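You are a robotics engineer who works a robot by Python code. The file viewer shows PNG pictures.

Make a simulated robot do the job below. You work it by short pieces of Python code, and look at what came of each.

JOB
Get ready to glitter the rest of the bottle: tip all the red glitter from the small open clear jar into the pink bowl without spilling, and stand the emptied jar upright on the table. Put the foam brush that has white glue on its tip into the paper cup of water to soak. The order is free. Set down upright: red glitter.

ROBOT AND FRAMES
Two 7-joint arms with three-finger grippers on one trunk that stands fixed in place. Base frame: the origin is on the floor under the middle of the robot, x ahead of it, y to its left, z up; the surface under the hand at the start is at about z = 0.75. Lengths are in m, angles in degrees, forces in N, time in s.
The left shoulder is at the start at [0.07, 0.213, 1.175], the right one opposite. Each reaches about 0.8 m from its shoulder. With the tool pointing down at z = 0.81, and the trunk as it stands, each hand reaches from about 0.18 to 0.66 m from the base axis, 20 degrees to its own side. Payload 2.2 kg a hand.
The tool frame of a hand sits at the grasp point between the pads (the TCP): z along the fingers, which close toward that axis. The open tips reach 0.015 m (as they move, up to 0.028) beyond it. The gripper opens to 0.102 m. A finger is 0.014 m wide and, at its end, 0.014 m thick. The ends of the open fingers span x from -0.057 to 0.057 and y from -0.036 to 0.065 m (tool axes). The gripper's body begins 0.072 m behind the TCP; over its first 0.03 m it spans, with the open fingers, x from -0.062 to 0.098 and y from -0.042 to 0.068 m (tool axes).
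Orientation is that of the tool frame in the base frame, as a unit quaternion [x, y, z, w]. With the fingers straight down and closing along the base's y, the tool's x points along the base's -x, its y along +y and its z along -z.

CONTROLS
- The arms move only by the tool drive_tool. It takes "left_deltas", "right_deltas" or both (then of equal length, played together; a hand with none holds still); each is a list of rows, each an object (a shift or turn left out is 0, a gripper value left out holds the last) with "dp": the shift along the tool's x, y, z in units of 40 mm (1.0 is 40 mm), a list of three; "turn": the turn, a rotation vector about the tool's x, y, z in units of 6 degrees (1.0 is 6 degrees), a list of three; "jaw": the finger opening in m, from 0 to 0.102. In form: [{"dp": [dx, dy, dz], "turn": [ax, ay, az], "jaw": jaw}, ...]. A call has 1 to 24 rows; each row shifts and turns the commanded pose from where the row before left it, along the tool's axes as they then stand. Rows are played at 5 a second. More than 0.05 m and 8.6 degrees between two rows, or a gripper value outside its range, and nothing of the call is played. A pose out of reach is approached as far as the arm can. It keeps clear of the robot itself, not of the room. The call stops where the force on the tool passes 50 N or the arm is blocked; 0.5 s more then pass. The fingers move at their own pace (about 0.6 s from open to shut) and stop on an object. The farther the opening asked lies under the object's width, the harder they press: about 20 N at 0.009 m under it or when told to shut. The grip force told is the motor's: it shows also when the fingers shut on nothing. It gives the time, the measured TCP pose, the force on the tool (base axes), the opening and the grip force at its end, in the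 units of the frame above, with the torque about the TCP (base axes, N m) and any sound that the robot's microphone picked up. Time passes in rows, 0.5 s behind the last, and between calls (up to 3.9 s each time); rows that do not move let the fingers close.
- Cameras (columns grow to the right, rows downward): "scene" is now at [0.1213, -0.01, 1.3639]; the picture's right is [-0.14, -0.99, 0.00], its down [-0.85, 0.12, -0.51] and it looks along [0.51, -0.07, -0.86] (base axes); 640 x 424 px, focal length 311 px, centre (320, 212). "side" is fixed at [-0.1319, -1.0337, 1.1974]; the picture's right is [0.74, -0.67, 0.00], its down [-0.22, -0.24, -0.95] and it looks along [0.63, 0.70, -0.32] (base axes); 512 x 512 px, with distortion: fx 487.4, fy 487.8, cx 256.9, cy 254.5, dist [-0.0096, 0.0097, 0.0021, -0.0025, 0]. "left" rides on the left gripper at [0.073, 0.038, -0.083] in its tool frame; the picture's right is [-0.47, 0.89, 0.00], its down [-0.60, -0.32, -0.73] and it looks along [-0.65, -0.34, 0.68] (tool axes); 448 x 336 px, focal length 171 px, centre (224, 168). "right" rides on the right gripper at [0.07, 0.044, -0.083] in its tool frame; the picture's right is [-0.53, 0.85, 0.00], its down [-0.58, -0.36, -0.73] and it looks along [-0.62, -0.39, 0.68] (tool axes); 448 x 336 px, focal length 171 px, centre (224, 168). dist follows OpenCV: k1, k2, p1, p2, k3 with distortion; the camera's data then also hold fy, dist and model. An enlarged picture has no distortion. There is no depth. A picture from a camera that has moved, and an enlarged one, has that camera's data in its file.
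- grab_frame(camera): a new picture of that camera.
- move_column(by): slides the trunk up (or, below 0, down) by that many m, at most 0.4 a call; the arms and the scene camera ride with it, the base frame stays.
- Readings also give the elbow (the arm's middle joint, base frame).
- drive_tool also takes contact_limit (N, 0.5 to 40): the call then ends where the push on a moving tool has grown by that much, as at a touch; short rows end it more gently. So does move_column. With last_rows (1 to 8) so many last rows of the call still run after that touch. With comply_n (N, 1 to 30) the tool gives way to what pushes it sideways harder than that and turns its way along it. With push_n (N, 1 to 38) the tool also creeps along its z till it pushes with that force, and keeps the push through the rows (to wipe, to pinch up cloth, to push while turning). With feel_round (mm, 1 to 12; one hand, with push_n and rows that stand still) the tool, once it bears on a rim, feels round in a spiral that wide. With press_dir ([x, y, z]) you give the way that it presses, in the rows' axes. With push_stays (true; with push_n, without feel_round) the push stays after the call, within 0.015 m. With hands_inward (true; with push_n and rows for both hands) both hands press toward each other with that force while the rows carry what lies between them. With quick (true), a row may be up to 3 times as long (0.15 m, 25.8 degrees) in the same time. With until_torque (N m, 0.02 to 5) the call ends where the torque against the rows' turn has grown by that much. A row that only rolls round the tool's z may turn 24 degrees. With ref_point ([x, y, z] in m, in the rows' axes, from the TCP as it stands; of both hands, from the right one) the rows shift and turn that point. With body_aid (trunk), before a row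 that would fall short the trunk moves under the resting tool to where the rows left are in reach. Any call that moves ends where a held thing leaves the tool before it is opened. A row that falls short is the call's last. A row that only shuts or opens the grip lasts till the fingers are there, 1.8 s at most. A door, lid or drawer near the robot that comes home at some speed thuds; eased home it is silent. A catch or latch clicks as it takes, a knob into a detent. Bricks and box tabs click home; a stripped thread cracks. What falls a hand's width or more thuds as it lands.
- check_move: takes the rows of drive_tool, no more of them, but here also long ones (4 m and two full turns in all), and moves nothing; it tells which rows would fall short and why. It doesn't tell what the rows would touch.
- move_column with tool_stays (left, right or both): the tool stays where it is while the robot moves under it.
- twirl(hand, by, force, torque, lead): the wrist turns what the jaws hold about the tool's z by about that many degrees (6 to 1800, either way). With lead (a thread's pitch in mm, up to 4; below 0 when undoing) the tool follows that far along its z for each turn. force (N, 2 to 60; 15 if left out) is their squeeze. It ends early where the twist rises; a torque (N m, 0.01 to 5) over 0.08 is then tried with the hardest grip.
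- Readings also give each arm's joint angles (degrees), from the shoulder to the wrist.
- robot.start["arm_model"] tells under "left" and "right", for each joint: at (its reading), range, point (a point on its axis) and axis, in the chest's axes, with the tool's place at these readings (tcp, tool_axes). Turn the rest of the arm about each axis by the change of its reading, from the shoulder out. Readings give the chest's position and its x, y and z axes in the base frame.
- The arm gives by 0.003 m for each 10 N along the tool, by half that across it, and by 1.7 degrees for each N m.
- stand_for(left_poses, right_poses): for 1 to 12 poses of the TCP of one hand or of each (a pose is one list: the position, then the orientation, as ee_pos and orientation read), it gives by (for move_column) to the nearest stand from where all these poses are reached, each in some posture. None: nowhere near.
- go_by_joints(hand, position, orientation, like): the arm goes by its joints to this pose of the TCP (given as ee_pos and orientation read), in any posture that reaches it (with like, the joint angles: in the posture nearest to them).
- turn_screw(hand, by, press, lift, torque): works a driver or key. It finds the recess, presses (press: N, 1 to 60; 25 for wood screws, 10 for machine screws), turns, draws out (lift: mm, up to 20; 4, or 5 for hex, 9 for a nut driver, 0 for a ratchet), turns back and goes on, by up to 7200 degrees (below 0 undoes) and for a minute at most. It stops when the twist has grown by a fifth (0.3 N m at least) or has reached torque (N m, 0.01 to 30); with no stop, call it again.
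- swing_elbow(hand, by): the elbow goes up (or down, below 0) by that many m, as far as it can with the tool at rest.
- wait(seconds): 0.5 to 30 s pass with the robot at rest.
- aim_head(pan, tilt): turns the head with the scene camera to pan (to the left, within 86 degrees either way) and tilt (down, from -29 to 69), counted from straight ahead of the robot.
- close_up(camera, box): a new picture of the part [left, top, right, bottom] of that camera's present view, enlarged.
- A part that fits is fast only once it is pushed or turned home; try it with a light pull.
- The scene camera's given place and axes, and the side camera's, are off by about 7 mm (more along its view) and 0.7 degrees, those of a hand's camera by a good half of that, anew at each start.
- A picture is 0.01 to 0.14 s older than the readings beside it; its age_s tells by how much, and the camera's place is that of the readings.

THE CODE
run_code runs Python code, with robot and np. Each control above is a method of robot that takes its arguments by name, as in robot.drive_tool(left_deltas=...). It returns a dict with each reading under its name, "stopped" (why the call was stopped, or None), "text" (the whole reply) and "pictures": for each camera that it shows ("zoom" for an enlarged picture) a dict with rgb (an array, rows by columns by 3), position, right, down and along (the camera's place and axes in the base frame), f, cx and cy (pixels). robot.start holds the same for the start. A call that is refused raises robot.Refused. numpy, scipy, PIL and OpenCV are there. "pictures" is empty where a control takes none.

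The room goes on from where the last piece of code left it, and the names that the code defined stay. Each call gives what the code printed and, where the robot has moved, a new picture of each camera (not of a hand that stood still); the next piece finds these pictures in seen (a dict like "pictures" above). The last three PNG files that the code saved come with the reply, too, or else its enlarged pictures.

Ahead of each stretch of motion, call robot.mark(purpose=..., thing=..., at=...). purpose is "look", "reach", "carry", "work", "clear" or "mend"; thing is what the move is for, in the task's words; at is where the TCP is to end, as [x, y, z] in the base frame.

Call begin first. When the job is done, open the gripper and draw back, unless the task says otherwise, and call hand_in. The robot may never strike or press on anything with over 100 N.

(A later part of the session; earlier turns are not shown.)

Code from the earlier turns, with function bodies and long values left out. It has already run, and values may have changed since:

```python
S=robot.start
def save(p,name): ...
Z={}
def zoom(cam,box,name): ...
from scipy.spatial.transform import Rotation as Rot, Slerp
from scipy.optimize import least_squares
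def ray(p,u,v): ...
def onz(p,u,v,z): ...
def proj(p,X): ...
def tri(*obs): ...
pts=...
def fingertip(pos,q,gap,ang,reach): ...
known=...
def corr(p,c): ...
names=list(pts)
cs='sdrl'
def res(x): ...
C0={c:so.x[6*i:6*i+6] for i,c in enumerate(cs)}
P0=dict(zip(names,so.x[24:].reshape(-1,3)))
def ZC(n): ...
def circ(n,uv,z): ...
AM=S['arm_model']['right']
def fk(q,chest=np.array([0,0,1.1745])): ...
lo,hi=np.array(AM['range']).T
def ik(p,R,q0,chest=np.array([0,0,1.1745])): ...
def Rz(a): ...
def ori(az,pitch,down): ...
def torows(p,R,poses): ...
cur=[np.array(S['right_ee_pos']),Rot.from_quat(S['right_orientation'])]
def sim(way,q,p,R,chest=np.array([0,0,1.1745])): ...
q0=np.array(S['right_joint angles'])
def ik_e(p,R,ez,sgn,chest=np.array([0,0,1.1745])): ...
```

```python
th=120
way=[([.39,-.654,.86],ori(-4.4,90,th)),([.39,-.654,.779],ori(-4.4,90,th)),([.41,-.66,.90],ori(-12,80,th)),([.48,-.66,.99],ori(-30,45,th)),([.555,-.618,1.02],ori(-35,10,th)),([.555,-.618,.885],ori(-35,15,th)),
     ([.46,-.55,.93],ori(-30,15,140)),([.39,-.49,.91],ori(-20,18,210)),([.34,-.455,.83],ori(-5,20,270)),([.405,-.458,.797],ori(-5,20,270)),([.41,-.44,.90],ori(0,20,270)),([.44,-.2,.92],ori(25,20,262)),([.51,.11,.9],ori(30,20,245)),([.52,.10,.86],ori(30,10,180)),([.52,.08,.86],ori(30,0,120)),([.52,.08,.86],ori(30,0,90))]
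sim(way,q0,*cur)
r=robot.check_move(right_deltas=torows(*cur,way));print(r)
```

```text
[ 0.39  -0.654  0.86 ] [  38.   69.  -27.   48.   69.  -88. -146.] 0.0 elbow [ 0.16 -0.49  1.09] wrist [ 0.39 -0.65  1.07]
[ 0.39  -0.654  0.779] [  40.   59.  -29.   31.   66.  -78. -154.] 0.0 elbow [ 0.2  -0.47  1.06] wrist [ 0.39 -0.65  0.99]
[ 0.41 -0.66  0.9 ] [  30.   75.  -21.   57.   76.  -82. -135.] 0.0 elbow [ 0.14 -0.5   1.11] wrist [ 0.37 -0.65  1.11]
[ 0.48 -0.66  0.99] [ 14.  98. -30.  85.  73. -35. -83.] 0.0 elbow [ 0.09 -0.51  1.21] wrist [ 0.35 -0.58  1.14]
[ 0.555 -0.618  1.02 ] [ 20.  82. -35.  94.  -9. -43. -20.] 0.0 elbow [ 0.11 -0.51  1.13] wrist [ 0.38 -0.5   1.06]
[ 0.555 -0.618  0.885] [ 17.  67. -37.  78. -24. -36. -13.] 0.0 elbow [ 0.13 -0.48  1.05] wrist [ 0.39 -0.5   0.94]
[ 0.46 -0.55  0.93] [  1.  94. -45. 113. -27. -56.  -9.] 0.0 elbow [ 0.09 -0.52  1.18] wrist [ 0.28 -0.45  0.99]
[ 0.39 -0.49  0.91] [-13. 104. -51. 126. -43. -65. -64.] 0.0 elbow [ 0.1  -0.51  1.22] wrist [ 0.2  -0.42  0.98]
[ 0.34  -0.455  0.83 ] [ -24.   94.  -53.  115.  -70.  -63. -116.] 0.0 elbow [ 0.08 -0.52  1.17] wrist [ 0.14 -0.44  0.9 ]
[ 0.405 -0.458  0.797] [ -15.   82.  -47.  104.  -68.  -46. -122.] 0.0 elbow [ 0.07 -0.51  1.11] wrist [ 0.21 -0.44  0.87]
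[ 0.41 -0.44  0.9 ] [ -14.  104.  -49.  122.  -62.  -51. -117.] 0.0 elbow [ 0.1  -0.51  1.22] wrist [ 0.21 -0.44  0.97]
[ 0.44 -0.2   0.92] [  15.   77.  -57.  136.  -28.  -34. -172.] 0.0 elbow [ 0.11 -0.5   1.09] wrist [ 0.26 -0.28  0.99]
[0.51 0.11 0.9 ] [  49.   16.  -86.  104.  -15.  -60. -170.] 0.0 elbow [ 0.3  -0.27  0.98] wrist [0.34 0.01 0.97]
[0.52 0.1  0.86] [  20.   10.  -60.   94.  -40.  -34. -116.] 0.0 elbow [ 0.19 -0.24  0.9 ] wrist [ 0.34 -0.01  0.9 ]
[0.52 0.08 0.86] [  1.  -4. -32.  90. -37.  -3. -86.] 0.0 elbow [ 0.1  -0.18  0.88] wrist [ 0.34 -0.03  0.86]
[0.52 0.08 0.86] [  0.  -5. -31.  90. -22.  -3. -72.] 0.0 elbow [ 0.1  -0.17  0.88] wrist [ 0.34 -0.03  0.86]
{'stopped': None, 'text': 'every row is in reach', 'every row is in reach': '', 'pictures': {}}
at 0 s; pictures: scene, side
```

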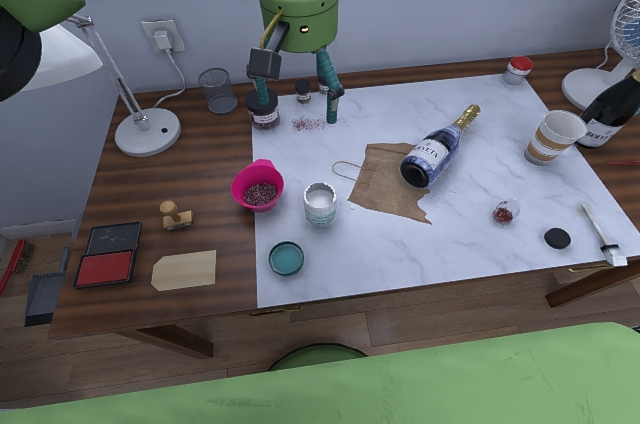

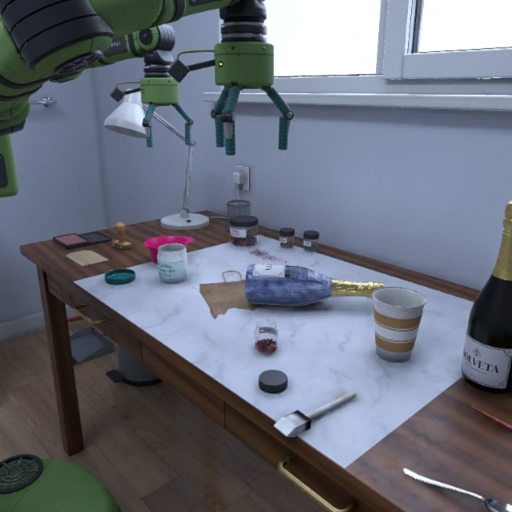

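```python
for th in (300,240):
  for azc in (-35,-15):
    way=[([.39,-.654,.86],ori(-4.4,90,th)),([.39,-.654,.779],ori(-4.4,90,th)),([.41,-.66,.90],ori(-12,80,th)),([.48,-.66,.99],ori(azc,45,th)),([.555,-.618,1.02],ori(azc,10,th)),([.555,-.618,.885],ori(azc,15,th)),
     ([.46,-.55,.93],ori(azc,15,th)),([.39,-.49,.91],ori(-20,18,270)),([.34,-.455,.83],ori(-5,20,270)),([.405,-.458,.797],ori(-5,20,270)),([.41,-.44,.90],ori(0,20,270)),([.44,-.2,.92],ori(25,20,262)),([.51,.11,.9],ori(30,20,245)),([.52,.10,.86],ori(30,10,180)),([.52,.08,.86],ori(30,0,130)),([.52,.08,.86],ori(30,0,120)),([.52,.08,.86],ori(30,0,110)),([.52,.08,.86],ori(30,0,100)),([.52,.08,.86],ori(30,0,90))]
    print(th,azc,robot.check_move(right_deltas=torows(*cur,way))['text'])
print('bottle base',circ('s3',[(358,248),(385,264),(430,270),(465,261)],.7495),circ('r2',[(170,165),(185,150),(210,146),(235,154)],.7495))
Z['d0']=S['pictures']['side'];Z['r0']=S['pictures']['right'];Z['s0']=S['pictures']['scene']
print('bottle top',tri((ZC('d0'),514,203),(ZC('r0'),183,240)))
print('lying',tri((ZC('d0'),384,289),(ZC('r0'),277,158),(ZC('s0'),475,108)),onz(ZC('s0'),414,173,.79))
```

```text
300 -35 right hand would fall short: row 14, 15, 16, 17, 18, 19 (row 14: the arm would meet the robot's body; short by 0.007 m and 11.0 degrees; another posture of the arm reaches the last pose; with body_aid the robot looks for a place from which the rows are in reach)
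300 -15 right hand would fall short: row 13, 14, 15, 16, 17, 18, 19 (row 13: the arm would meet the robot's body; short by 0.091 m and 4.0 degrees; another posture of the arm reaches the last pose; with body_aid the robot looks for a place from which the rows are in reach)
240 -35 right hand would fall short: row 14, 15, 16, 17, 18, 19 (row 14: the arm would meet the robot's body; short by 0.006 m and 10.0 degrees; another posture of the arm reaches the last pose; with body_aid the robot looks for a place from which the rows are in reach)
240 -15 right hand would fall short: row 13, 14, 15, 16, 17, 18, 19 (row 13: the arm would meet the robot's body; short by 0.043 m and 2.0 degrees; another posture of the arm reaches the last pose; with body_aid the robot looks for a place from which the rows are in reach)
bottle base (array([ 0.6148, -0.778 ,  0.0435]), array([-0.0006,  0.0012, -0.0009,  0.0003])) (array([ 0.6247, -0.784 ,  0.0496]), array([ 0.    , -0.0001,  0.0001, -0.0001]))
bottle top (array([ 0.6038, -0.7681,  1.0448]), [0.0034, 0.0034])
lying (array([ 0.7139, -0.4968,  0.7946]), [0.001, 0.0017, 0.0012]) [ 0.53113147 -0.2796231   0.79      ]
at 0 s; pictures: scene, side
```

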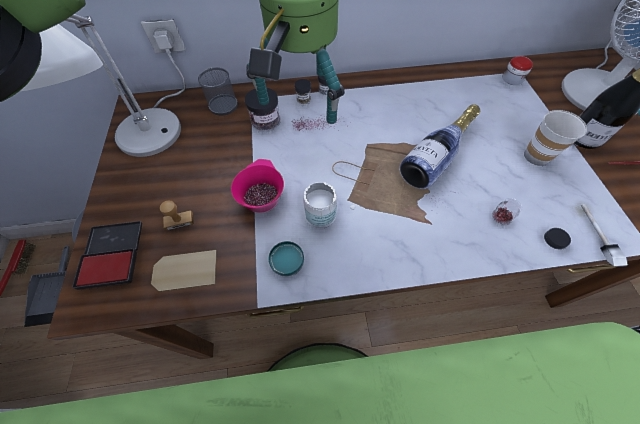

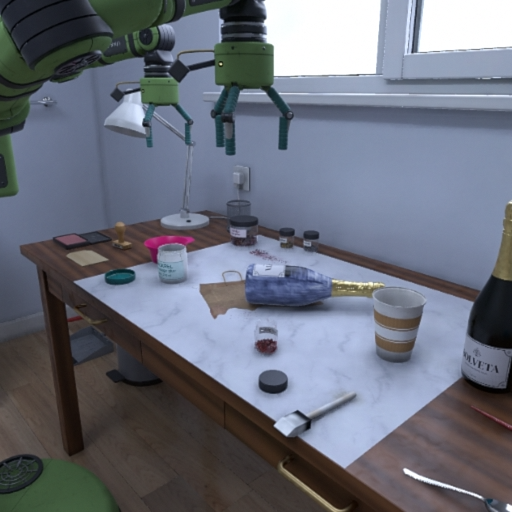

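```python
from scipy.interpolate import CubicSpline,PchipInterpolator
def ease(n,a=.25,start=True,end=True):
    t=(np.arange(n)+.5)/n; v=np.ones(n)
    if start: v=np.minimum(v,np.sin(np.minimum(t/a,1)*np.pi/2))
    if end: v=np.minimum(v,np.sin(np.minimum((1-t)/a,1)*np.pi/2))
    return np.cumsum(v)/v.sum()
def path(keys,vmax=.035,wmax=7.5,a=.25,mk=None,start=True,end=True):
    """keys: rows of [x,y,z,az,pitch,down,jaw]"""
    K=np.array(keys,float); mk=mk or (lambda k:(k[:3],ori(*k[3:6]),k[6]))
    def cost(E): return np.array([max(np.hypot(np.linalg.norm(b[0]-a_[0])/vmax*.8,np.degrees((a_[1].inv()*b[1]).magnitude())/wmax*.8),np.linalg.norm(b[0]-a_[0])/vmax,np.degrees((a_[1].inv()*b[1]).magnitude())/wmax,1e-6) for a_,b in zip(E[:-1],E[1:])])
    u=np.r_[0,np.cumsum(cost([mk(k) for k in K]))]; sp=PchipInterpolator(u,K)
    uu=np.linspace(0,u[-1],300); c=np.r_[0,np.cumsum(cost([mk(k) for k in sp(uu)]))]
    n=max(2,int(np.ceil(c[-1])))
    while np.diff(np.r_[0,ease(n,a,start,end)]).max()*c[-1]>1: n+=1
    return [mk(k) for k in sp(np.interp(ease(n,a,start,end)*c[-1],c,uu))]
last=None
def report(r):
    print('stopped',r['stopped'],{k:r[k] for k in ('t','right_ee_pos','right_force','right_torque','right_finger_gap','right_grip_force','right_joint angles','right_elbow','chest position')})
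    print('err',np.round(np.array(r['right_ee_pos'])-cur[0],4),np.round(np.degrees((Rot.from_quat(r['right_orientation'])*cur[1].inv()).as_rotvec()),2))
def drive(poses,check=True,**kw):
    global last
    for i in range(0,len(poses),24):
        ch=poses[i:i+24]; rows=torows(*cur,ch)
        if check:
            t=robot.check_move(right_deltas=rows)['text']
            if 'every row is in reach' not in t: print('NOT RUN',t); return None
        r=robot.drive_tool(right_deltas=rows,**kw); last=r
        if r['stopped']:
            cur[:]=[np.array(r['right_ee_pos']),Rot.from_quat(r['right_orientation'])]; print(r['text']); return r
        cur[:]=[np.array(ch[-1][0]),ch[-1][1]]
    report(r); return r
print(np.degrees((ori(-4.4,90,4.4).inv()*cur[1]).magnitude()))
pre=[.390,-.658,.825]
P=path([[*cur[0],-4.4,90,4.4,.1],[.386,-.64,.92,-4.4,90,100,.056],[*pre,-4.4,90,120,.05]]);print(len(P))
robot.mark(purpose='reach',thing='foam brush with white glue',at=[.39,-.658,.779])
r=drive(P)
```

```text
1.3197098228531466e-14
20
NOT RUN right hand would fall short: row 18, 19, 20 (row 18: joint 1 at its end (1 is at the shoulder); short by 0.016 m and 3.0 degrees; another posture of the arm reaches the last pose; with body_aid the robot looks for a place from which the rows are in reach)
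at 0 s; pictures: scene, side
```

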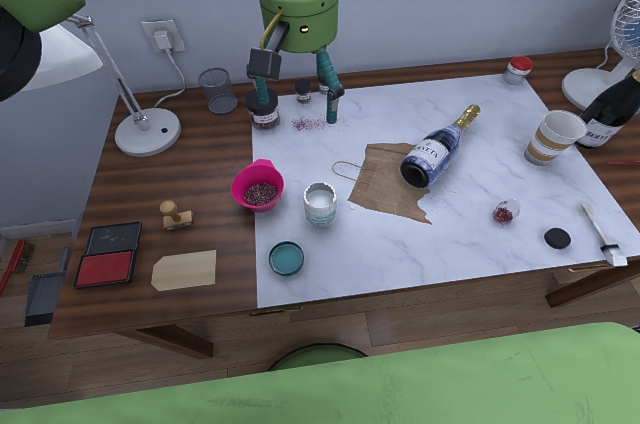

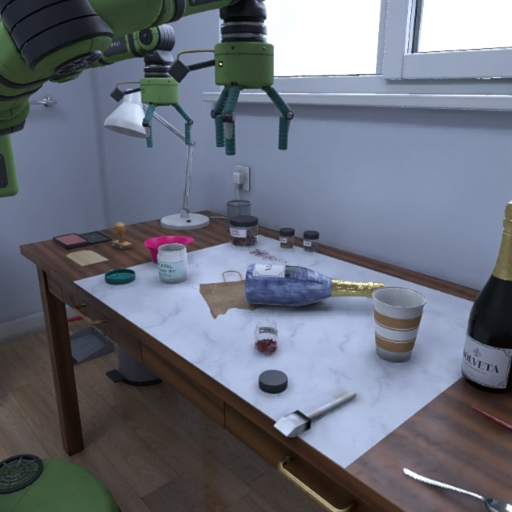

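```python
g=[([.39,-.658,.778],ori(-4.4,90,120))]
for nm,keys in {'straight':[[*cur[0],-4.4,90,4.4,.1],[*pre,-4.4,90,120,.05]],
 'straight86':[[*cur[0],-4.4,90,4.4,.1],[.39,-.658,.85,-4.4,90,120,.05]],
 'fwd':[[*cur[0],-4.4,90,4.4,.1],[.39,-.57,.97,-4.4,90,58,.07],[*pre,-4.4,90,120,.05]],
 'fwd2':[[*cur[0],-4.4,90,4.4,.1],[.40,-.56,.97,-4.4,90,45,.07],[*pre,-4.4,90,120,.05]]}.items():
    P=path(keys); print(nm,len(P),robot.check_move(right_deltas=torows(*cur,P+g))['text'])
    q=q0.copy()
    for e in P+g: q,_=ik(e[0],e[1],q)
    print(np.round(q))
```

```text
straight 19 every row is in reach
[  43.   58.  -32.   27.   66.  -77. -157.]
straight86 19 every row is in reach
[  43.   58.  -30.   27.   65.  -77. -157.]
fwd 19 right hand would fall short: row 16, 17, 18, 20 (row 16: joint 1 at its end (1 is at the shoulder); short by 0.003 m and 1.0 degrees; another posture of the arm reaches the last pose; with body_aid the robot looks for a place from which the rows are in reach)
[ -66.  115.    0.   63.  146.  -34. -152.]
fwd2 20 right hand would fall short: row 16, 17, 18, 20, 21 (row 16: joint 1 at its end (1 is at the shoulder); short by 0.005 m and 2.0 degrees; another posture of the arm reaches the last pose; with body_aid the robot looks for a place from which the rows are in reach)
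[ -66.  115.    0.   63.  146.  -34. -152.]
at 0 s; pictures: scene, side
```

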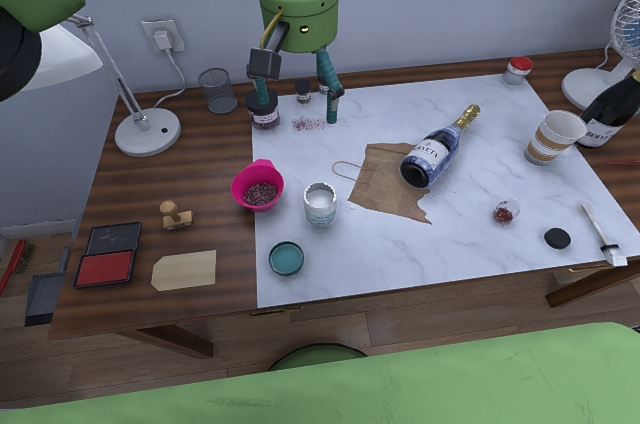

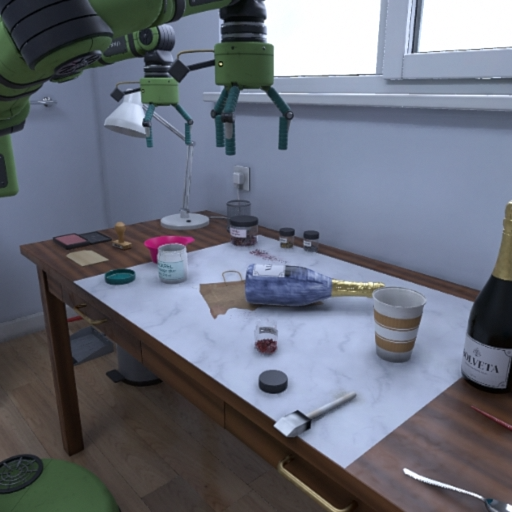

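```python
def simp(P,q,every=3,chest=np.array([0,0,1.1745])):
    q=np.array(q,float)
    for i,e in enumerate(P):
        q2,er=ik(np.array(e[0]),e[1],q,chest); d=np.abs(q2-q).max(); q=q2
        if i%every==every-1 or i==len(P)-1: print('  ',i,np.round(e[0],3),np.round(q),'dq',round(d),'er',round(er,1),np.round(fk(q,chest)[2][3],2))
    return q
for xm,ym in ((.368,-.568),(.355,-.58),(.345,-.59)):
    P=path([[*cur[0],-4.4,90,4.4,.1],[xm,ym,.975,-4.4,90,62,.07],[*pre,-4.4,90,120,.05]])
    print(xm,len(P),robot.check_move(right_deltas=torows(*cur,P+g))['text']); simp(P+g,q0)
```

```text
0.368 19 every row is in reach
   2 [ 0.35  -0.493  1.099] [  17.  101.   -1.   99.  104. -104.   -1.] dq 7 er 0.0 [ 0.08 -0.51  1.24]
   5 [ 0.358 -0.528  1.042] [ 22.  99. -15.  95.  99. -96. -29.] dq 10 er 0.0 [ 0.08 -0.51  1.22]
   8 [ 0.367 -0.563  0.984] [ 20.  94. -20.  88.  94. -90. -58.] dq 10 er 0.0 [ 0.09 -0.51  1.2 ]
   11 [ 0.375 -0.597  0.926] [ 21.  85. -21.  76.  85. -89. -88.] dq 10 er 0.0 [ 0.11 -0.51  1.15]
   14 [ 0.384 -0.632  0.869] [  29.   74.  -25.   60.   76.  -87. -121.] dq 11 er 0.0 [ 0.14 -0.5   1.1 ]
   17 [ 0.39  -0.656  0.828] [  38.   66.  -30.   42.   69.  -83. -148.] dq 6 er 0.0 [ 0.17 -0.48  1.08]
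   19 [ 0.39  -0.658  0.778] [  43.   58.  -32.   27.   66.  -77. -157.] dq 14 er 0.0 [ 0.2  -0.46  1.07]
0.355 19 every row is in reach
   2 [ 0.346 -0.497  1.099] [  20.  101.   -4.   99.  103. -104.   -2.] dq 7 er 0.0 [ 0.08 -0.51  1.24]
   5 [ 0.349 -0.537  1.042] [ 27. 101. -22.  95. 101. -94. -31.] dq 10 er 0.0 [ 0.07 -0.51  1.23]
   8 [ 0.354 -0.575  0.984] [ 25.  98. -29.  87.  97. -87. -61.] dq 10 er 0.0 [ 0.08 -0.51  1.21]
   11 [ 0.362 -0.608  0.926] [ 24.  89. -30.  76.  91. -84. -90.] dq 10 er 0.0 [ 0.1  -0.51  1.17]
   14 [ 0.377 -0.638  0.869] [  31.   77.  -32.   60.   80.  -84. -122.] dq 11 er 0.0 [ 0.13 -0.5   1.12]
   17 [ 0.389 -0.657  0.828] [  40.   67.  -35.   42.   73.  -82. -147.] dq 6 er 0.0 [ 0.17 -0.48  1.09]
   19 [ 0.39  -0.658  0.778] [  44.   59.  -37.   27.   70.  -76. -156.] dq 14 er 0.0 [ 0.2  -0.46  1.07]
0.345 19 every row is in reach
   2 [ 0.346 -0.501  1.099] [  21.  101.   -5.   99.  103. -104.   -2.] dq 8 er 0.0 [ 0.08 -0.51  1.24]
   5 [ 0.345 -0.546  1.042] [ 28. 102. -24.  94. 101. -93. -33.] dq 10 er 0.0 [ 0.07 -0.51  1.23]
   8 [ 0.345 -0.585  0.984] [ 27. 100. -33.  86.  99. -85. -63.] dq 10 er 0.0 [ 0.08 -0.51  1.22]
   11 [ 0.351 -0.616  0.926] [ 25.  92. -35.  76.  94. -81. -92.] dq 10 er 0.0 [ 0.09 -0.52  1.18]
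   14 [ 0.371 -0.642  0.869] [  32.   79.  -35.   60.   83.  -82. -122.] dq 11 er 0.0 [ 0.13 -0.51  1.12]
   17 [ 0.389 -0.657  0.828] [  41.   68.  -38.   42.   75.  -81. -147.] dq 6 er 0.0 [ 0.17 -0.49  1.09]
   19 [ 0.39  -0.658  0.778] [  45.   60.  -40.   27.   72.  -75. -156.] dq 14 er 0.0 [ 0.2  -0.46  1.07]
at 0 s; pictures: scene, side
```

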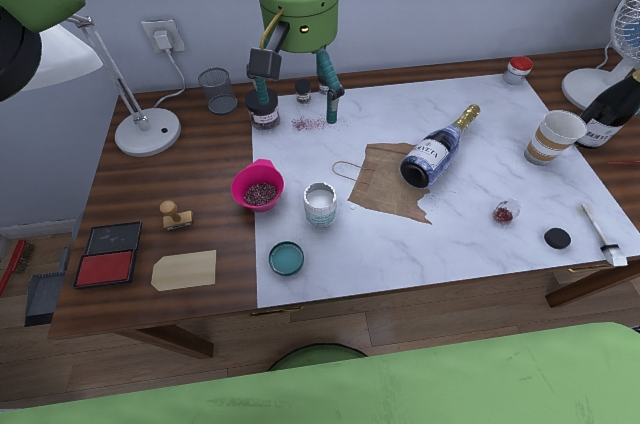

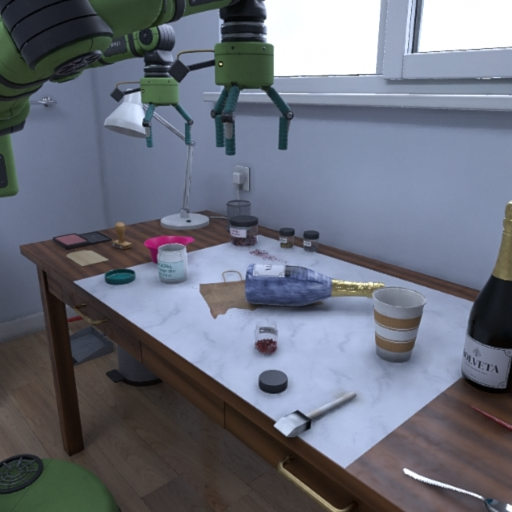

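```python
pre=[.390,-.658,.815]
P=path([[*cur[0],-4.4,90,4.4,.1],[.358,-.578,.97,-4.4,90,62,.072],[*pre,-4.4,90,120,.046]]);print(len(P))
robot.mark(purpose='reach',thing='foam brush with white glue',at=[.39,-.658,.779])
r=drive(P)
```

```text
19
stopped None {'t': 4.2, 'right_ee_pos': [0.3905, -0.6584, 0.8157], 'right_force': [0.2, -0.3, 0.0], 'right_torque': [-0.01, 0.02, 0.01], 'right_finger_gap': 0.0444, 'right_grip_force': 0.0, 'right_joint angles': [41.1, 64.1, -32.8, 37.1, 69.7, -81.6, -151.0], 'right_elbow': [0.1836, -0.48, 1.081], 'chest position': [0.0002, -0.0002, 1.175]}
err [ 0.0005 -0.0004  0.0007] [ 0.32  0.07 -0.28]
at 4 s; pictures: scene, right, side
```

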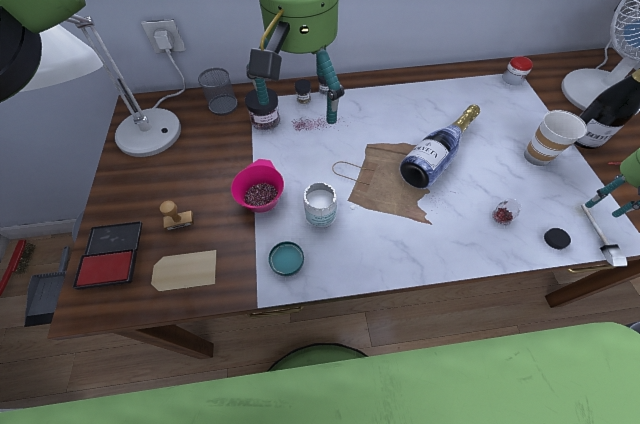

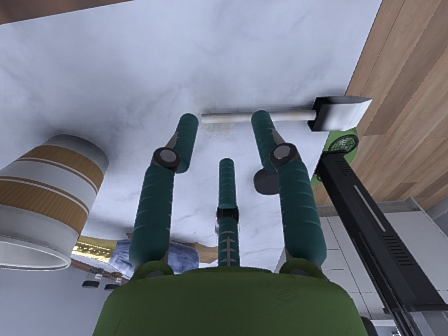

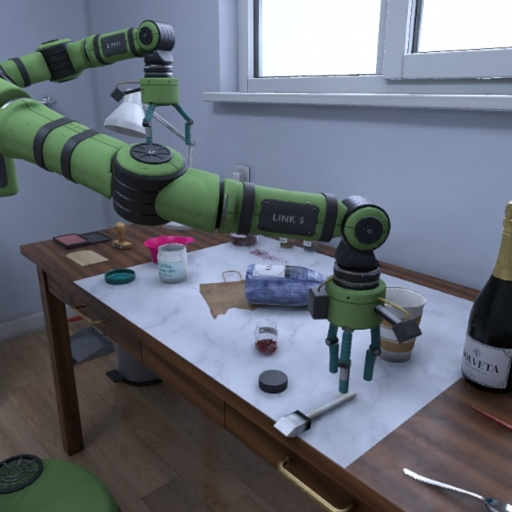

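```python
zoom('side',[295,260,435,400],'dh');zoom('side',[310,350,390,430],'dh2');zoom('right',[170,60,380,218],'rh')
H1=(np.array(last['right_ee_pos']),Rot.from_quat(last['right_orientation'])); Z['rH1']=seen['right']
```

```text
dh {'position': [-0.1319, -1.0337, 1.1974], 'right': [0.7449, -0.6672, 0.0], 'down': [-0.2156, -0.2407, -0.9463], 'along': [0.6314, 0.7049, -0.3232], 'f': 1774.4, 'cx': -138.8, 'cy': -18.7, 'age_s': 0.018, 'rgb': (512, 512, 3)}
dh2 {'position': [-0.1319, -1.0337, 1.1974], 'right': [0.7449, -0.6672, 0.0], 'down': [-0.2156, -0.2407, -0.9463], 'along': [0.6314, 0.7049, -0.3232], 'f': 3105.6, 'cx': -338.8, 'cy': -606.7, 'age_s': 0.018, 'rgb': (512, 512, 3)}
rh {'position': [0.3808, -0.7397, 0.8985], 'right': [-0.9928, 0.1192, 0.0039], 'down': [0.0836, 0.6717, 0.7361], 'along': [0.0851, 0.7311, -0.6769], 'f': 363.9, 'cx': 115.5, 'cy': 229.7, 'age_s': 0.018, 'rgb': (336, 448, 3)}
at 4 s; pictures: dh.png, dh2.png, rh.png
```

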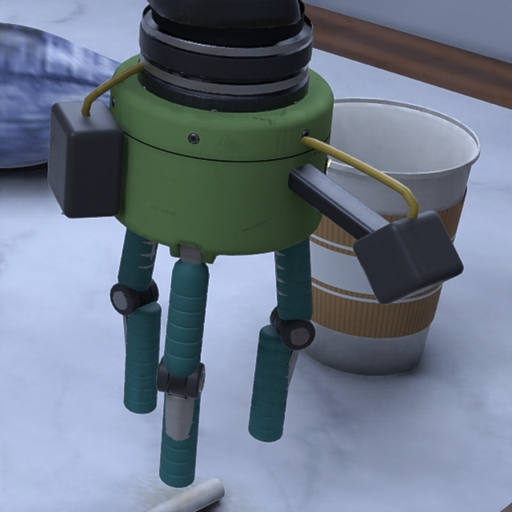

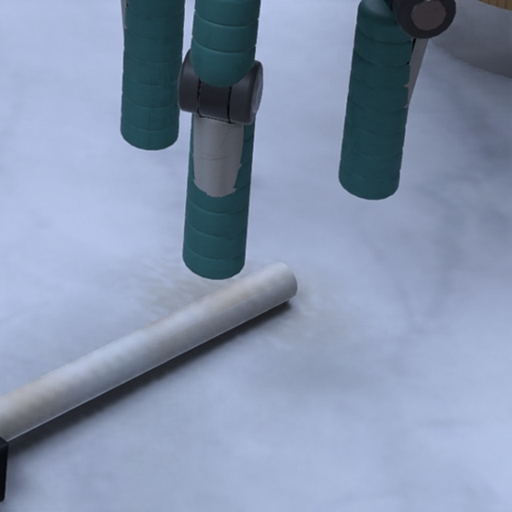

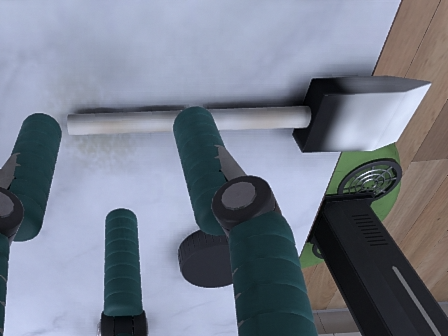

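```python
def corr(p,c):
    q=dict(p); M=np.c_[p['right'],p['down'],p['along']]; q['position']=np.array(p['position'])+M@c[:3]
    M2=M@Rot.from_rotvec(c[3:]).as_matrix()
    q['right'],q['down'],q['along']=M2.T
    return q
def reach(gap): 
    return -.0215+np.sqrt(.0497**2-(gap/2-.0172)**2)
print(reach(.102),reach(.1),reach(.0444),reach(.017))
pts['hend']+= [('rh',68,125),('dh2',287,279)]
pts['tip1']+= [('rh',396,143)]
pts['tip2']+= [('rh',432,83)]
pts['hb2']=[('s1',556,278),('db',232,292),('rb',159,153),('rh',324,94)]
pts['hb1']=[('s1',508,281),('db',160,241),('rh',301,152)]
pts['cup']=[('s3',323,166),('d2',276,174),('rc',208,234)]
pts.pop('bowl')
q1=H1[1].as_quat()
known+=[('dh2',149,136,fingertip(H1[0],q1,.0448,210,.028)),('dh2',214,263,fingertip(H1[0],q1,.0448,90,.028)),('dh2',368,183,fingertip(H1[0],q1,.0448,330,.028)),
 ('rh',121,216,fingertip(H1[0],q1,.0448,210,.028)),('rh',193,122,fingertip(H1[0],q1,.0448,90,.028)),('rh',41,128,fingertip(H1[0],q1,.0448,330,.028))]
def BA():
    global names,C0,P0
    names=list(pts)
    x0=np.r_[np.zeros(24),np.concatenate([tri(*pts[n])[0] for n in names])]
    so=least_squares(res,x0,loss='soft_l1',f_scale=1.5); C0={c:so.x[6*i:6*i+6] for i,c in enumerate(cs)}
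    sd=np.sqrt(np.diag(np.linalg.inv(so.jac.T@so.jac)))
    for c in cs: print(c,np.round(C0[c][:3],4),np.round(np.degrees(C0[c][3:]),2))
    P0=dict(zip(names,so.x[24:].reshape(-1,3)))
    for n,s in zip(names,sd[24:].reshape(-1,3)): print(n,np.round(P0[n],4),np.round(s,4))
    print(np.round(so.fun,1))
BA()
print('handle base',tri((ZC('rh'),308,117),(ZC('db'),199,291)))
# box on gripper: where corners would project
for ang in (150,165,180):
    print(ang,np.round(proj(ZC('dh'),[H1[0]+H1[1].apply(Rz(ang).apply([r_,t_,z_])) for r_ in(.062,) for t_ in(-.014,.014) for z_ in(-.088,-.125)])).tolist())
```

```text
0.014936931813751837 0.015839657202497193 0.02794785131833334 0.027432606715767763
s [-0.0023 -0.0015 -0.0019] [-0.52 -0.43  0.13]
d [0.002  0.0016 0.0063] [ 0.19  0.09 -0.  ]
r [-0.0014 -0.0009 -0.0009] [-0.31  0.05  0.25]
l [-0.0007 -0.0019  0.0019] [ 0.17 -0.05 -0.11]
lid [ 0.3394 -0.5498  0.7617] [0.0009 0.0009 0.0012]
hend [ 0.4132 -0.6555  0.7524] [0.0007 0.0007 0.001 ]
tip1 [ 0.2651 -0.6298  0.7573] [0.0007 0.0009 0.0009]
tip2 [ 0.263  -0.6576  0.7571] [0.0008 0.0009 0.0009]
jar [ 0.4098 -0.4582  0.798 ] [0.0009 0.0008 0.0014]
cup [ 0.5677 -0.6234  0.8576] [0.0011 0.001  0.0012]
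glue [ 0.4734 -0.0521  0.8295] [0.0016 0.0011 0.0017]
tab1 [0.6208 0.0744 0.7948] [0.0051 0.002  0.0069]
tab2 [0.6093 0.0464 0.7998] [0.0024 0.0015 0.0024]
drop [ 0.4842 -0.1302  0.7487] [0.0015 0.0011 0.0013]
pcorner [ 0.5048 -0.1206  0.7481] [0.0016 0.0011 0.0018]
hb2 [ 0.3075 -0.6609  0.7628] [0.0007 0.0008 0.0009]
hb1 [ 0.3096 -0.6336  0.7627] [0.0008 0.0009 0.0009]
[-0.  -2.4 -0.9  0.7 -0.4 -0.3  0.1 -0.2 -0.6 -0.5  0.3 -0.3 -0.3 -1.1
 -0.1  0.3  0.4  0.3 -0.  -0.8  0.6 -0.2 -0.1 -0.7 -0.1  0.4  0.1 -0.7
 -0.2  0.  -0.2 -0.3  0.8 -0.8 -0.6  1.4  1.  -0.  -0.5  0.4 -0.6  0.1
 -0.8  2.7  0.   0.3 -0.9  0.2  0.1  0.8 -0.7 -0.1 -0.6  0.   0.4  0.2
  0.8 -0.4  0.3 -0.6  0.5 -0.1  0.  -0.3  0.3 -0.2 -0.2  0.1  0.4 -0.1
 -0.2 -0.2 -0.2  0.4  0.5  0.1 -0.1  0.3  0.3  0.4 -0.2  0.3  0.6 -0.2
  0.2  0.1 -1.2  0.   0.2 -0.3  0.5  0.2 -0.6  0.1  0.3 -0.2  1.2  0.4
  0.6 -0.2 -0.   0.5 -0.3 -0.  -0.9  0.3  0.7  0.2 -0.5 -0.3 -0.4 -1.
 -0.9  0.3  0.4  0.3  1.3  0.4  0.2 -0.  -0.5 -0.3 -0.3 -1.1  0.2  0.9
 -0.3 -0.7  0.7  0.6 -0.2 -0.4 -0.2]
handle base (array([ 0.3082, -0.648 ,  0.7561]), [0.0006, 0.0006])
150 [[66.0, 203.0], [70.0, 111.0], [49.0, 171.0], [53.0, 82.0]]
165 [[52.0, 184.0], [56.0, 94.0], [54.0, 154.0], [58.0, 67.0]]
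180 [[49.0, 165.0], [53.0, 77.0], [70.0, 139.0], [74.0, 53.0]]
at 4 s; pictures: none, as the robot has not moved
```

```python
G=[.3895,-.6574,.7768]
P=path([[*cur[0],-4.4,90,120,.046],[*G,-4.4,90,120,.038]],vmax=.012);print(len(P))
r=drive(P,contact_limit=3)
zoom('side',[310,360,390,440],'dh3');zoom('right',[164,110,284,200],'rh3')
```

```text
4
stopped None {'t': 6.2, 'right_ee_pos': [0.3896, -0.6561, 0.7772], 'right_force': [0.9, -0.1, 0.0], 'right_torque': [0.0, 0.01, 0.0], 'right_finger_gap': 0.0373, 'right_grip_force': 0.1, 'right_joint angles': [42.2, 59.2, -33.6, 28.5, 67.8, -76.5, -155.0], 'right_elbow': [0.2027, -0.4644, 1.0687], 'chest position': [0.0002, -0.0002, 1.175]}
err [0.0001 0.0013 0.0004] [-0.13  0.22 -0.28]
dh3 {'position': [-0.1319, -1.0337, 1.1974], 'right': [0.7449, -0.6672, 0.0], 'down': [-0.2156, -0.2407, -0.9463], 'along': [0.6314, 0.7049, -0.3232], 'f': 3105.6, 'cx': -338.8, 'cy': -670.4, 'age_s': 0.044, 'rgb': (512, 512, 3)}
rh3 {'position': [0.3792, -0.738, 0.8603], 'right': [-0.9927, 0.1203, 0.0036], 'down': [0.085, 0.6798, 0.7284], 'along': [0.0851, 0.7234, -0.6851], 'f': 638.8, 'cx': 224.0, 'cy': 216.5, 'age_s': 0.045, 'rgb': (336, 448, 3)}
at 6 s; pictures: scene, right, side, dh3.png, rh3.png
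```

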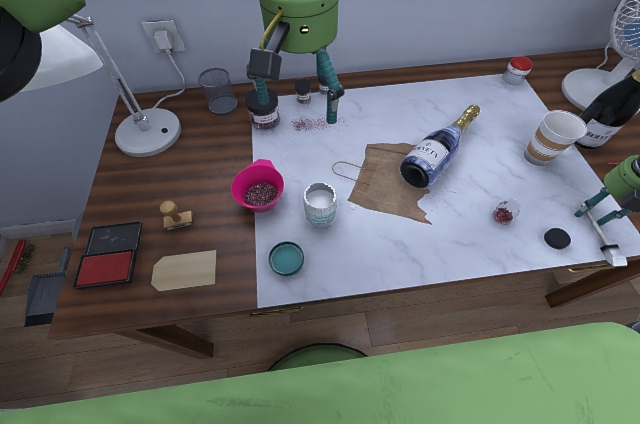

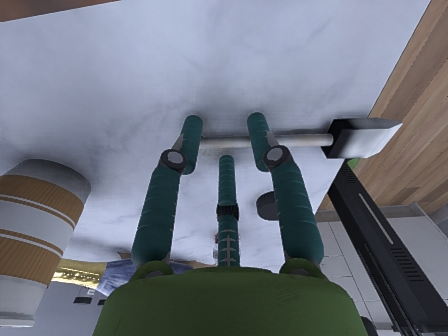

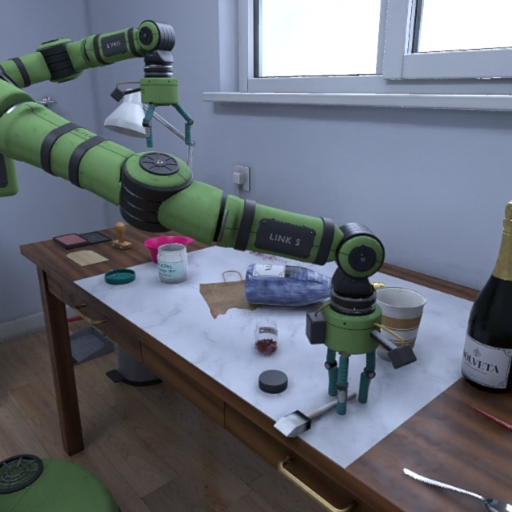

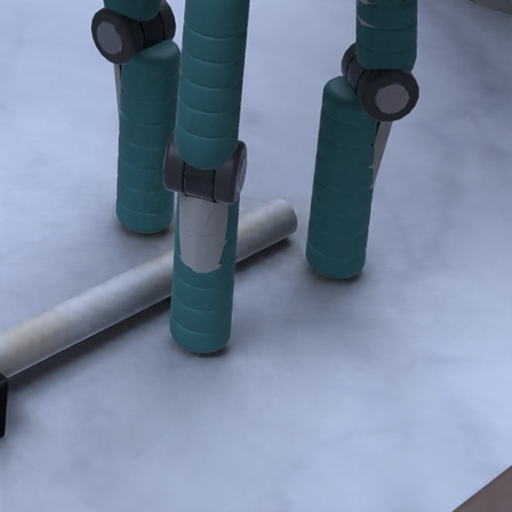

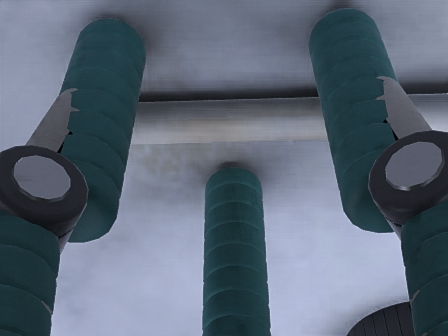

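```python
g=cur[0]+[0,-.0007,-.0005]
r=drive([(g,cur[1],.024),(g,cur[1],.007),(g,cur[1],.007)])
zoom('side',[310,360,390,440],'dh3');zoom('right',[164,110,284,200],'rh3')
```

```text
stopped None {'t': 7.4, 'right_ee_pos': [0.3902, -0.6576, 0.777], 'right_force': [0.0, 0.3, -0.2], 'right_torque': [-0.01, -0.01, 0.0], 'right_finger_gap': 0.0129, 'right_grip_force': 16.3, 'right_joint angles': [43.4, 58.5, -33.8, 26.6, 67.3, -76.3, -156.0], 'right_elbow': [0.2045, -0.4622, 1.0687], 'chest position': [0.0001, -0.0001, 1.175]}
err [0.0007 0.0005 0.0007] [-0.04  0.16 -0.28]
dh3 {'position': [-0.1319, -1.0337, 1.1974], 'right': [0.7449, -0.6672, 0.0], 'down': [-0.2156, -0.2407, -0.9463], 'along': [0.6314, 0.7049, -0.3232], 'f': 3105.6, 'cx': -338.8, 'cy': -670.4, 'age_s': 0.013, 'rgb': (512, 512, 3)}
rh3 {'position': [0.3808, -0.7384, 0.8595], 'right': [-0.9928, 0.1194, 0.0031], 'down': [0.0838, 0.6782, 0.73], 'along': [0.0851, 0.725, -0.6834], 'f': 638.8, 'cx': 224.0, 'cy': 216.5, 'age_s': 0.047, 'rgb': (336, 448, 3)}
at 7 s; pictures: scene, right, side, dh3.png, rh3.png
```

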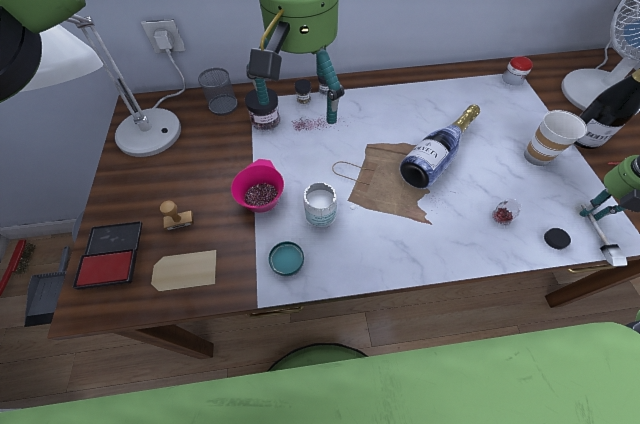

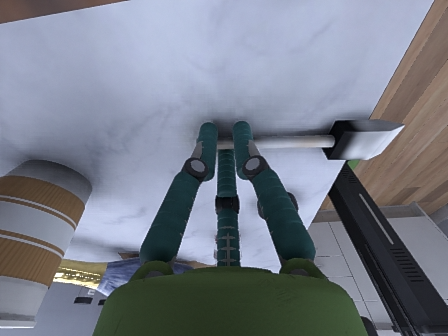

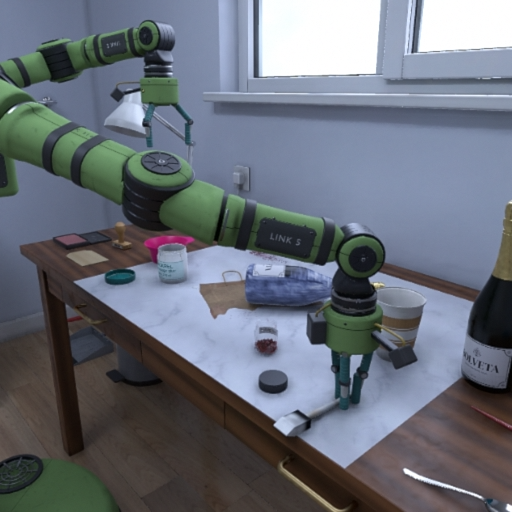

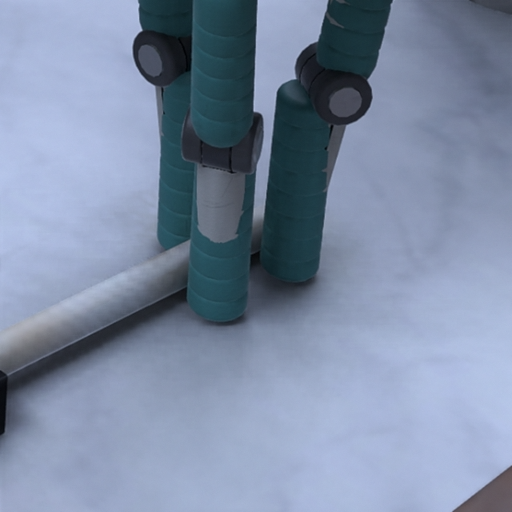

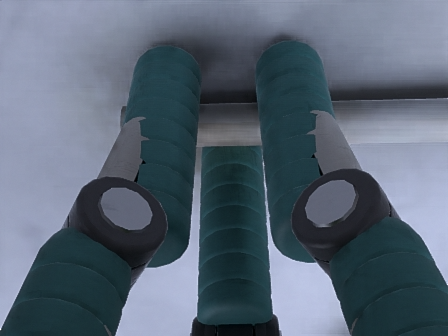

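```python
tipT=cur[1].inv().apply(np.array([.264,-.6437,.7572])-np.array([.3902,-.6574,.777]));print(tipT)
cup=np.array([.5678,-.6232,.8576])
def dvec(az): return np.array([np.cos(np.radians(az)),np.sin(np.radians(az)),0])
AZ=-32
def tcp_for_tip(tip,az,pitch): return np.array(tip)-ori(az,pitch,120).apply(tipT)
above=tcp_for_tip(cup+[0,0,.03],AZ,10); print(above)
j=.005
P=path([[*cur[0],-4.4,90,120,j],[.392,-.657,.83,-5,89,120,j],[.42,-.655,.92,-16,70,120,j],[.49,-.65,1.0,-30,35,120,j],[*above,AZ,10,120,j]],vmax=.032,wmax=6.5)
print(len(P))
for e in P:
    t=e[0]+e[1].apply(tipT); cam=e[0]+e[1].apply([.07,.044,-.083]); print(np.round(t,3),round(np.linalg.norm((t-cup)[:2]),3),np.round(cam,3))
qq=simp(P,last['right_joint angles'])
print(robot.check_move(right_deltas=torows(*cur,P))['text'])
ins=tcp_for_tip([*(cup-.012*dvec(AZ))[:2],.759],AZ,17);print(ins)
rest=[(ins,ori(AZ,17,120)),([.48,-.57,.93],ori(-30,17,135)),([.40,-.50,.91],ori(-20,18,210)),([.35,-.455,.83],ori(-5,20,270)),([.405,-.458,.797],ori(-5,20,270)),([.41,-.44,.90],ori(0,20,270)),([.44,-.2,.92],ori(25,20,262)),([.51,.11,.9],ori(30,20,245)),([.52,.10,.86],ori(30,10,180)),([.52,.08,.86],ori(30,0,120)),([.52,.08,.86],ori(30,0,90))]
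print(robot.check_move(right_deltas=torows(*cur,P[1::2]+[P[-1]]+rest))['text'])
```

```text
[-0.06688433  0.10789169  0.0198    ]
[ 0.56784037 -0.62791562  1.01598976]
19
[ 0.263 -0.644  0.762] 0.305 [ 0.38  -0.74   0.864]
[ 0.264 -0.644  0.776] 0.305 [ 0.38  -0.74   0.879]
[ 0.265 -0.643  0.798] 0.303 [ 0.38  -0.739  0.902]
[ 0.269 -0.64   0.822] 0.299 [ 0.379 -0.738  0.93 ]
[ 0.28  -0.633  0.839] 0.288 [ 0.375 -0.736  0.956]
[ 0.293 -0.627  0.848] 0.275 [ 0.371 -0.732  0.976]
[ 0.307 -0.622  0.856] 0.26 [ 0.368 -0.728  0.992]
[ 0.325 -0.618  0.863] 0.243 [ 0.366 -0.722  1.007]
[ 0.343 -0.615  0.869] 0.225 [ 0.366 -0.716  1.019]
[ 0.364 -0.613  0.875] 0.204 [ 0.368 -0.709  1.03 ]
[ 0.386 -0.613  0.879] 0.183 [ 0.371 -0.702  1.038]
[ 0.409 -0.614  0.883] 0.159 [ 0.377 -0.695  1.043]
[ 0.434 -0.617  0.885] 0.133 [ 0.385 -0.689  1.045]
[ 0.462 -0.62   0.885] 0.106 [ 0.396 -0.682  1.044]
[ 0.492 -0.622  0.886] 0.076 [ 0.411 -0.674  1.041]
[ 0.521 -0.623  0.887] 0.046 [ 0.427 -0.666  1.037]
[ 0.546 -0.623  0.887] 0.022 [ 0.441 -0.66   1.032]
[ 0.562 -0.623  0.888] 0.006 [ 0.451 -0.656  1.029]
[ 0.568 -0.623  0.888] 0.0 [ 0.454 -0.654  1.027]
   2 [ 0.391 -0.657  0.819] [  39.   65.  -32.   40.   71.  -81. -149.] dq 6 er 0.0 [ 0.18 -0.48  1.08]
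   5 [ 0.409 -0.656  0.895] [  25.   80.  -26.   62.   85.  -74. -132.] dq 7 er 0.0 [ 0.12 -0.51  1.13]
   8 [ 0.436 -0.654  0.949] [  18.   97.  -35.   78.   97.  -46. -114.] dq 9 er 0.0 [ 0.09 -0.51  1.2 ]
   11 [ 0.471 -0.652  0.989] [ 20. 102. -40.  90.  71. -29. -79.] dq 15 er 0.0 [ 0.08 -0.51  1.22]
   14 [ 0.519 -0.644  1.009] [ 29.  94. -47.  93.  21. -30. -36.] dq 16 er 0.0 [ 0.09 -0.52  1.18]
   17 [ 0.564 -0.629  1.016] [ 29.  82. -45.  89.  -9. -36. -19.] dq 6 er 0.0 [ 0.12 -0.51  1.13]
   18 [ 0.568 -0.628  1.016] [ 29.  81. -44.  88. -11. -36. -18.] dq 2 er 0.0 [ 0.12 -0.51  1.13]
every row is in reach
[ 0.570917   -0.62983811  0.88612405]
every row is in reach
at 7 s; pictures: scene, side
```

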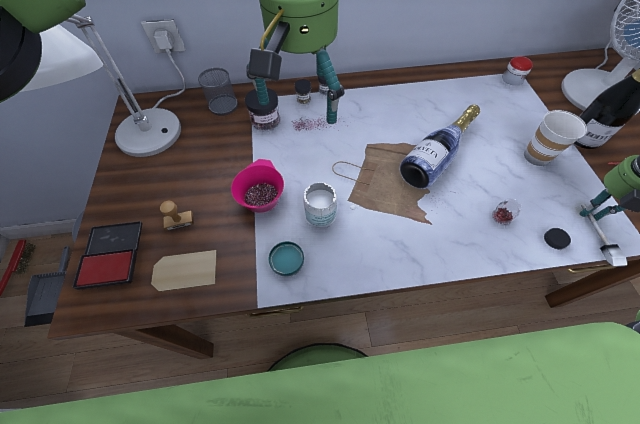

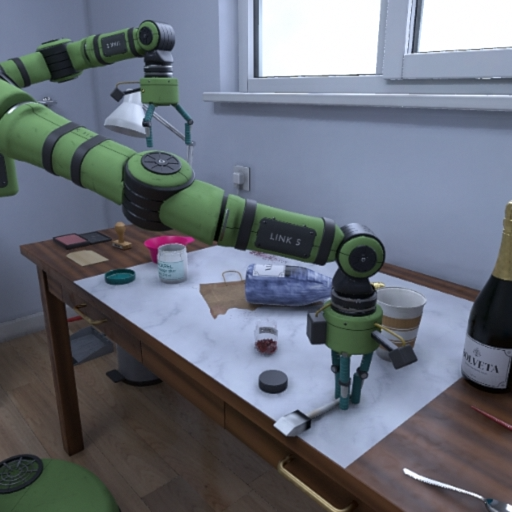

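```python
P=[(e[0],e[1],None) for e in P]
robot.mark(purpose='carry',thing='foam brush into the paper cup of water',at=np.round(ins,3).tolist())
r=drive(P)
zoom('side',[330,160,490,320],'dc');zoom('scene',[490,0,640,150],'sc')
```

```text
stopped None {'t': 11.7, 'right_ee_pos': [0.5677, -0.6274, 1.0157], 'right_force': [-0.1, -0.3, -1.9], 'right_torque': [0.0, -0.01, -0.04], 'right_finger_gap': 0.0129, 'right_grip_force': 16.3, 'right_joint angles': [25.2, 80.7, -39.1, 88.3, -10.2, -35.8, -20.2], 'right_elbow': [0.1196, -0.5083, 1.123], 'chest position': [0.0006, -0.0006, 1.174]}
err [-0.0001  0.0005 -0.0003] [ 0.01 -0.06  0.02]
dc {'position': [-0.1319, -1.0337, 1.1974], 'right': [0.7449, -0.6672, 0.0], 'down': [-0.2156, -0.2407, -0.9463], 'along': [0.6314, 0.7049, -0.3232], 'f': 1545.8, 'cx': -232.1, 'cy': 303.0, 'age_s': 0.024, 'rgb': (512, 512, 3)}
sc {'position': [0.1213, -0.0101, 1.3629], 'right': [-0.1388, -0.9903, -0.0001], 'down': [-0.8492, 0.119, -0.5145], 'along': [0.5096, -0.0713, -0.8575], 'f': 879.4, 'cx': -264.5, 'cy': 599.3, 'age_s': 0.037, 'rgb': (424, 640, 3)}
at 12 s; pictures: scene, right, side, dc.png, sc.png
```

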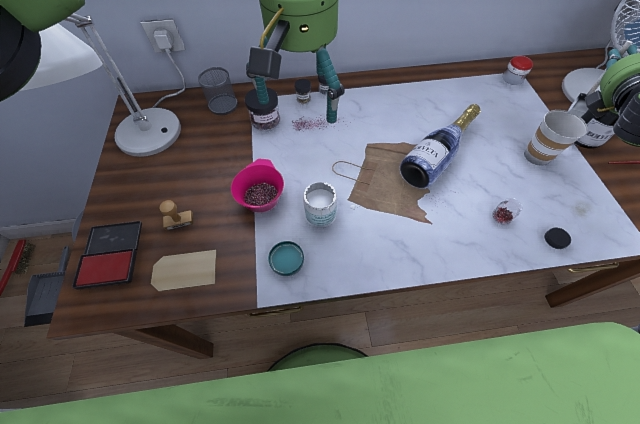

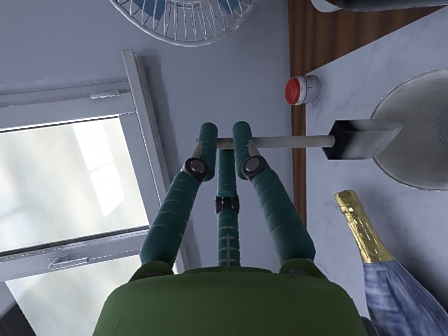

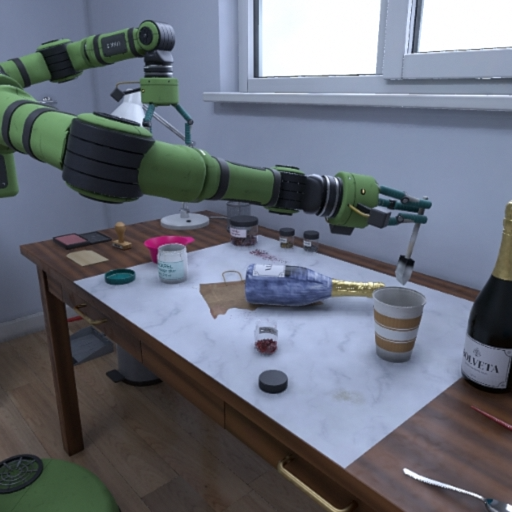

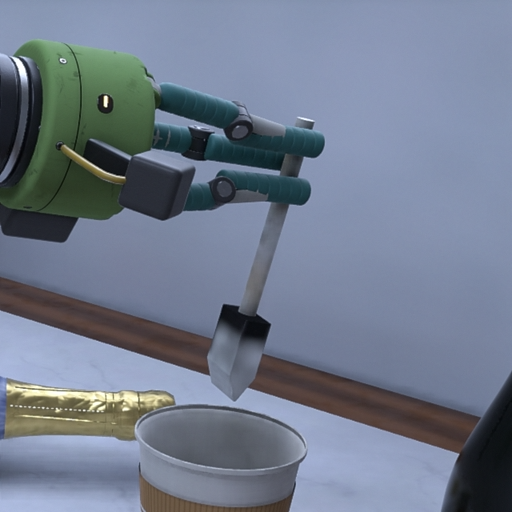

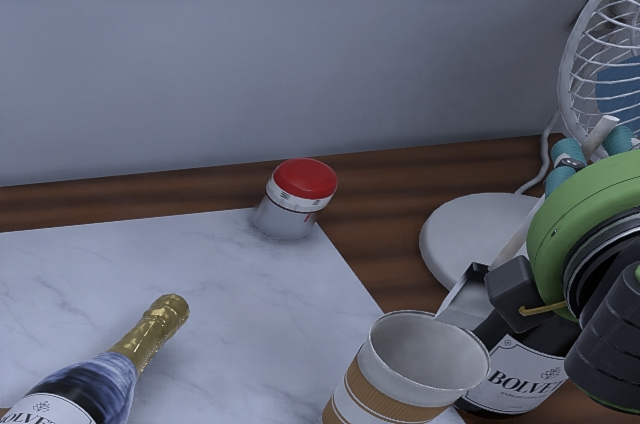

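```python
Z['rC']=seen['right']
print(circ('rC',[(372,120),(385,92),(420,72),(385,170),(420,188),(445,190)],.8576))
mid=tcp_for_tip([*(cup-.004*dvec(AZ))[:2],.83],AZ,13)
P=path([[*cur[0],AZ,10,120,0],[*mid,AZ,13,120,0],[*ins,AZ,17,120,0]],vmax=.018,a=.4)
P=[(e[0],e[1],None) for e in P];print(len(P))
r=drive(P)
zoom('side',[330,230,470,370],'dc')
```

```text
(array([ 0.5695, -0.6254,  0.0463]), array([-0.0014,  0.002 , -0.0009,  0.0001,  0.0003, -0.0002]))
11
stopped None {'t': 14.3, 'right_ee_pos': [0.5704, -0.6298, 0.8867], 'right_force': [-0.3, 0.2, 0.2], 'right_torque': [-0.01, 0.0, 0.04], 'right_finger_gap': 0.0129, 'right_grip_force': 16.2, 'right_joint angles': [22.5, 66.9, -40.4, 72.1, -19.4, -28.1, -17.2], 'right_elbow': [0.1423, -0.4807, 1.057], 'chest position': [0.0006, -0.0005, 1.174]}
err [-0.0005  0.      0.0006] [0.25 0.12 0.1 ]
dc {'position': [-0.1319, -1.0337, 1.1974], 'right': [0.7449, -0.6672, 0.0], 'down': [-0.2156, -0.2407, -0.9463], 'along': [0.6314, 0.7049, -0.3232], 'f': 1769.3, 'cx': -265.6, 'cy': 91.3, 'age_s': 0.028, 'rgb': (512, 512, 3)}
at 14 s; pictures: scene, right, side, dc.png
```

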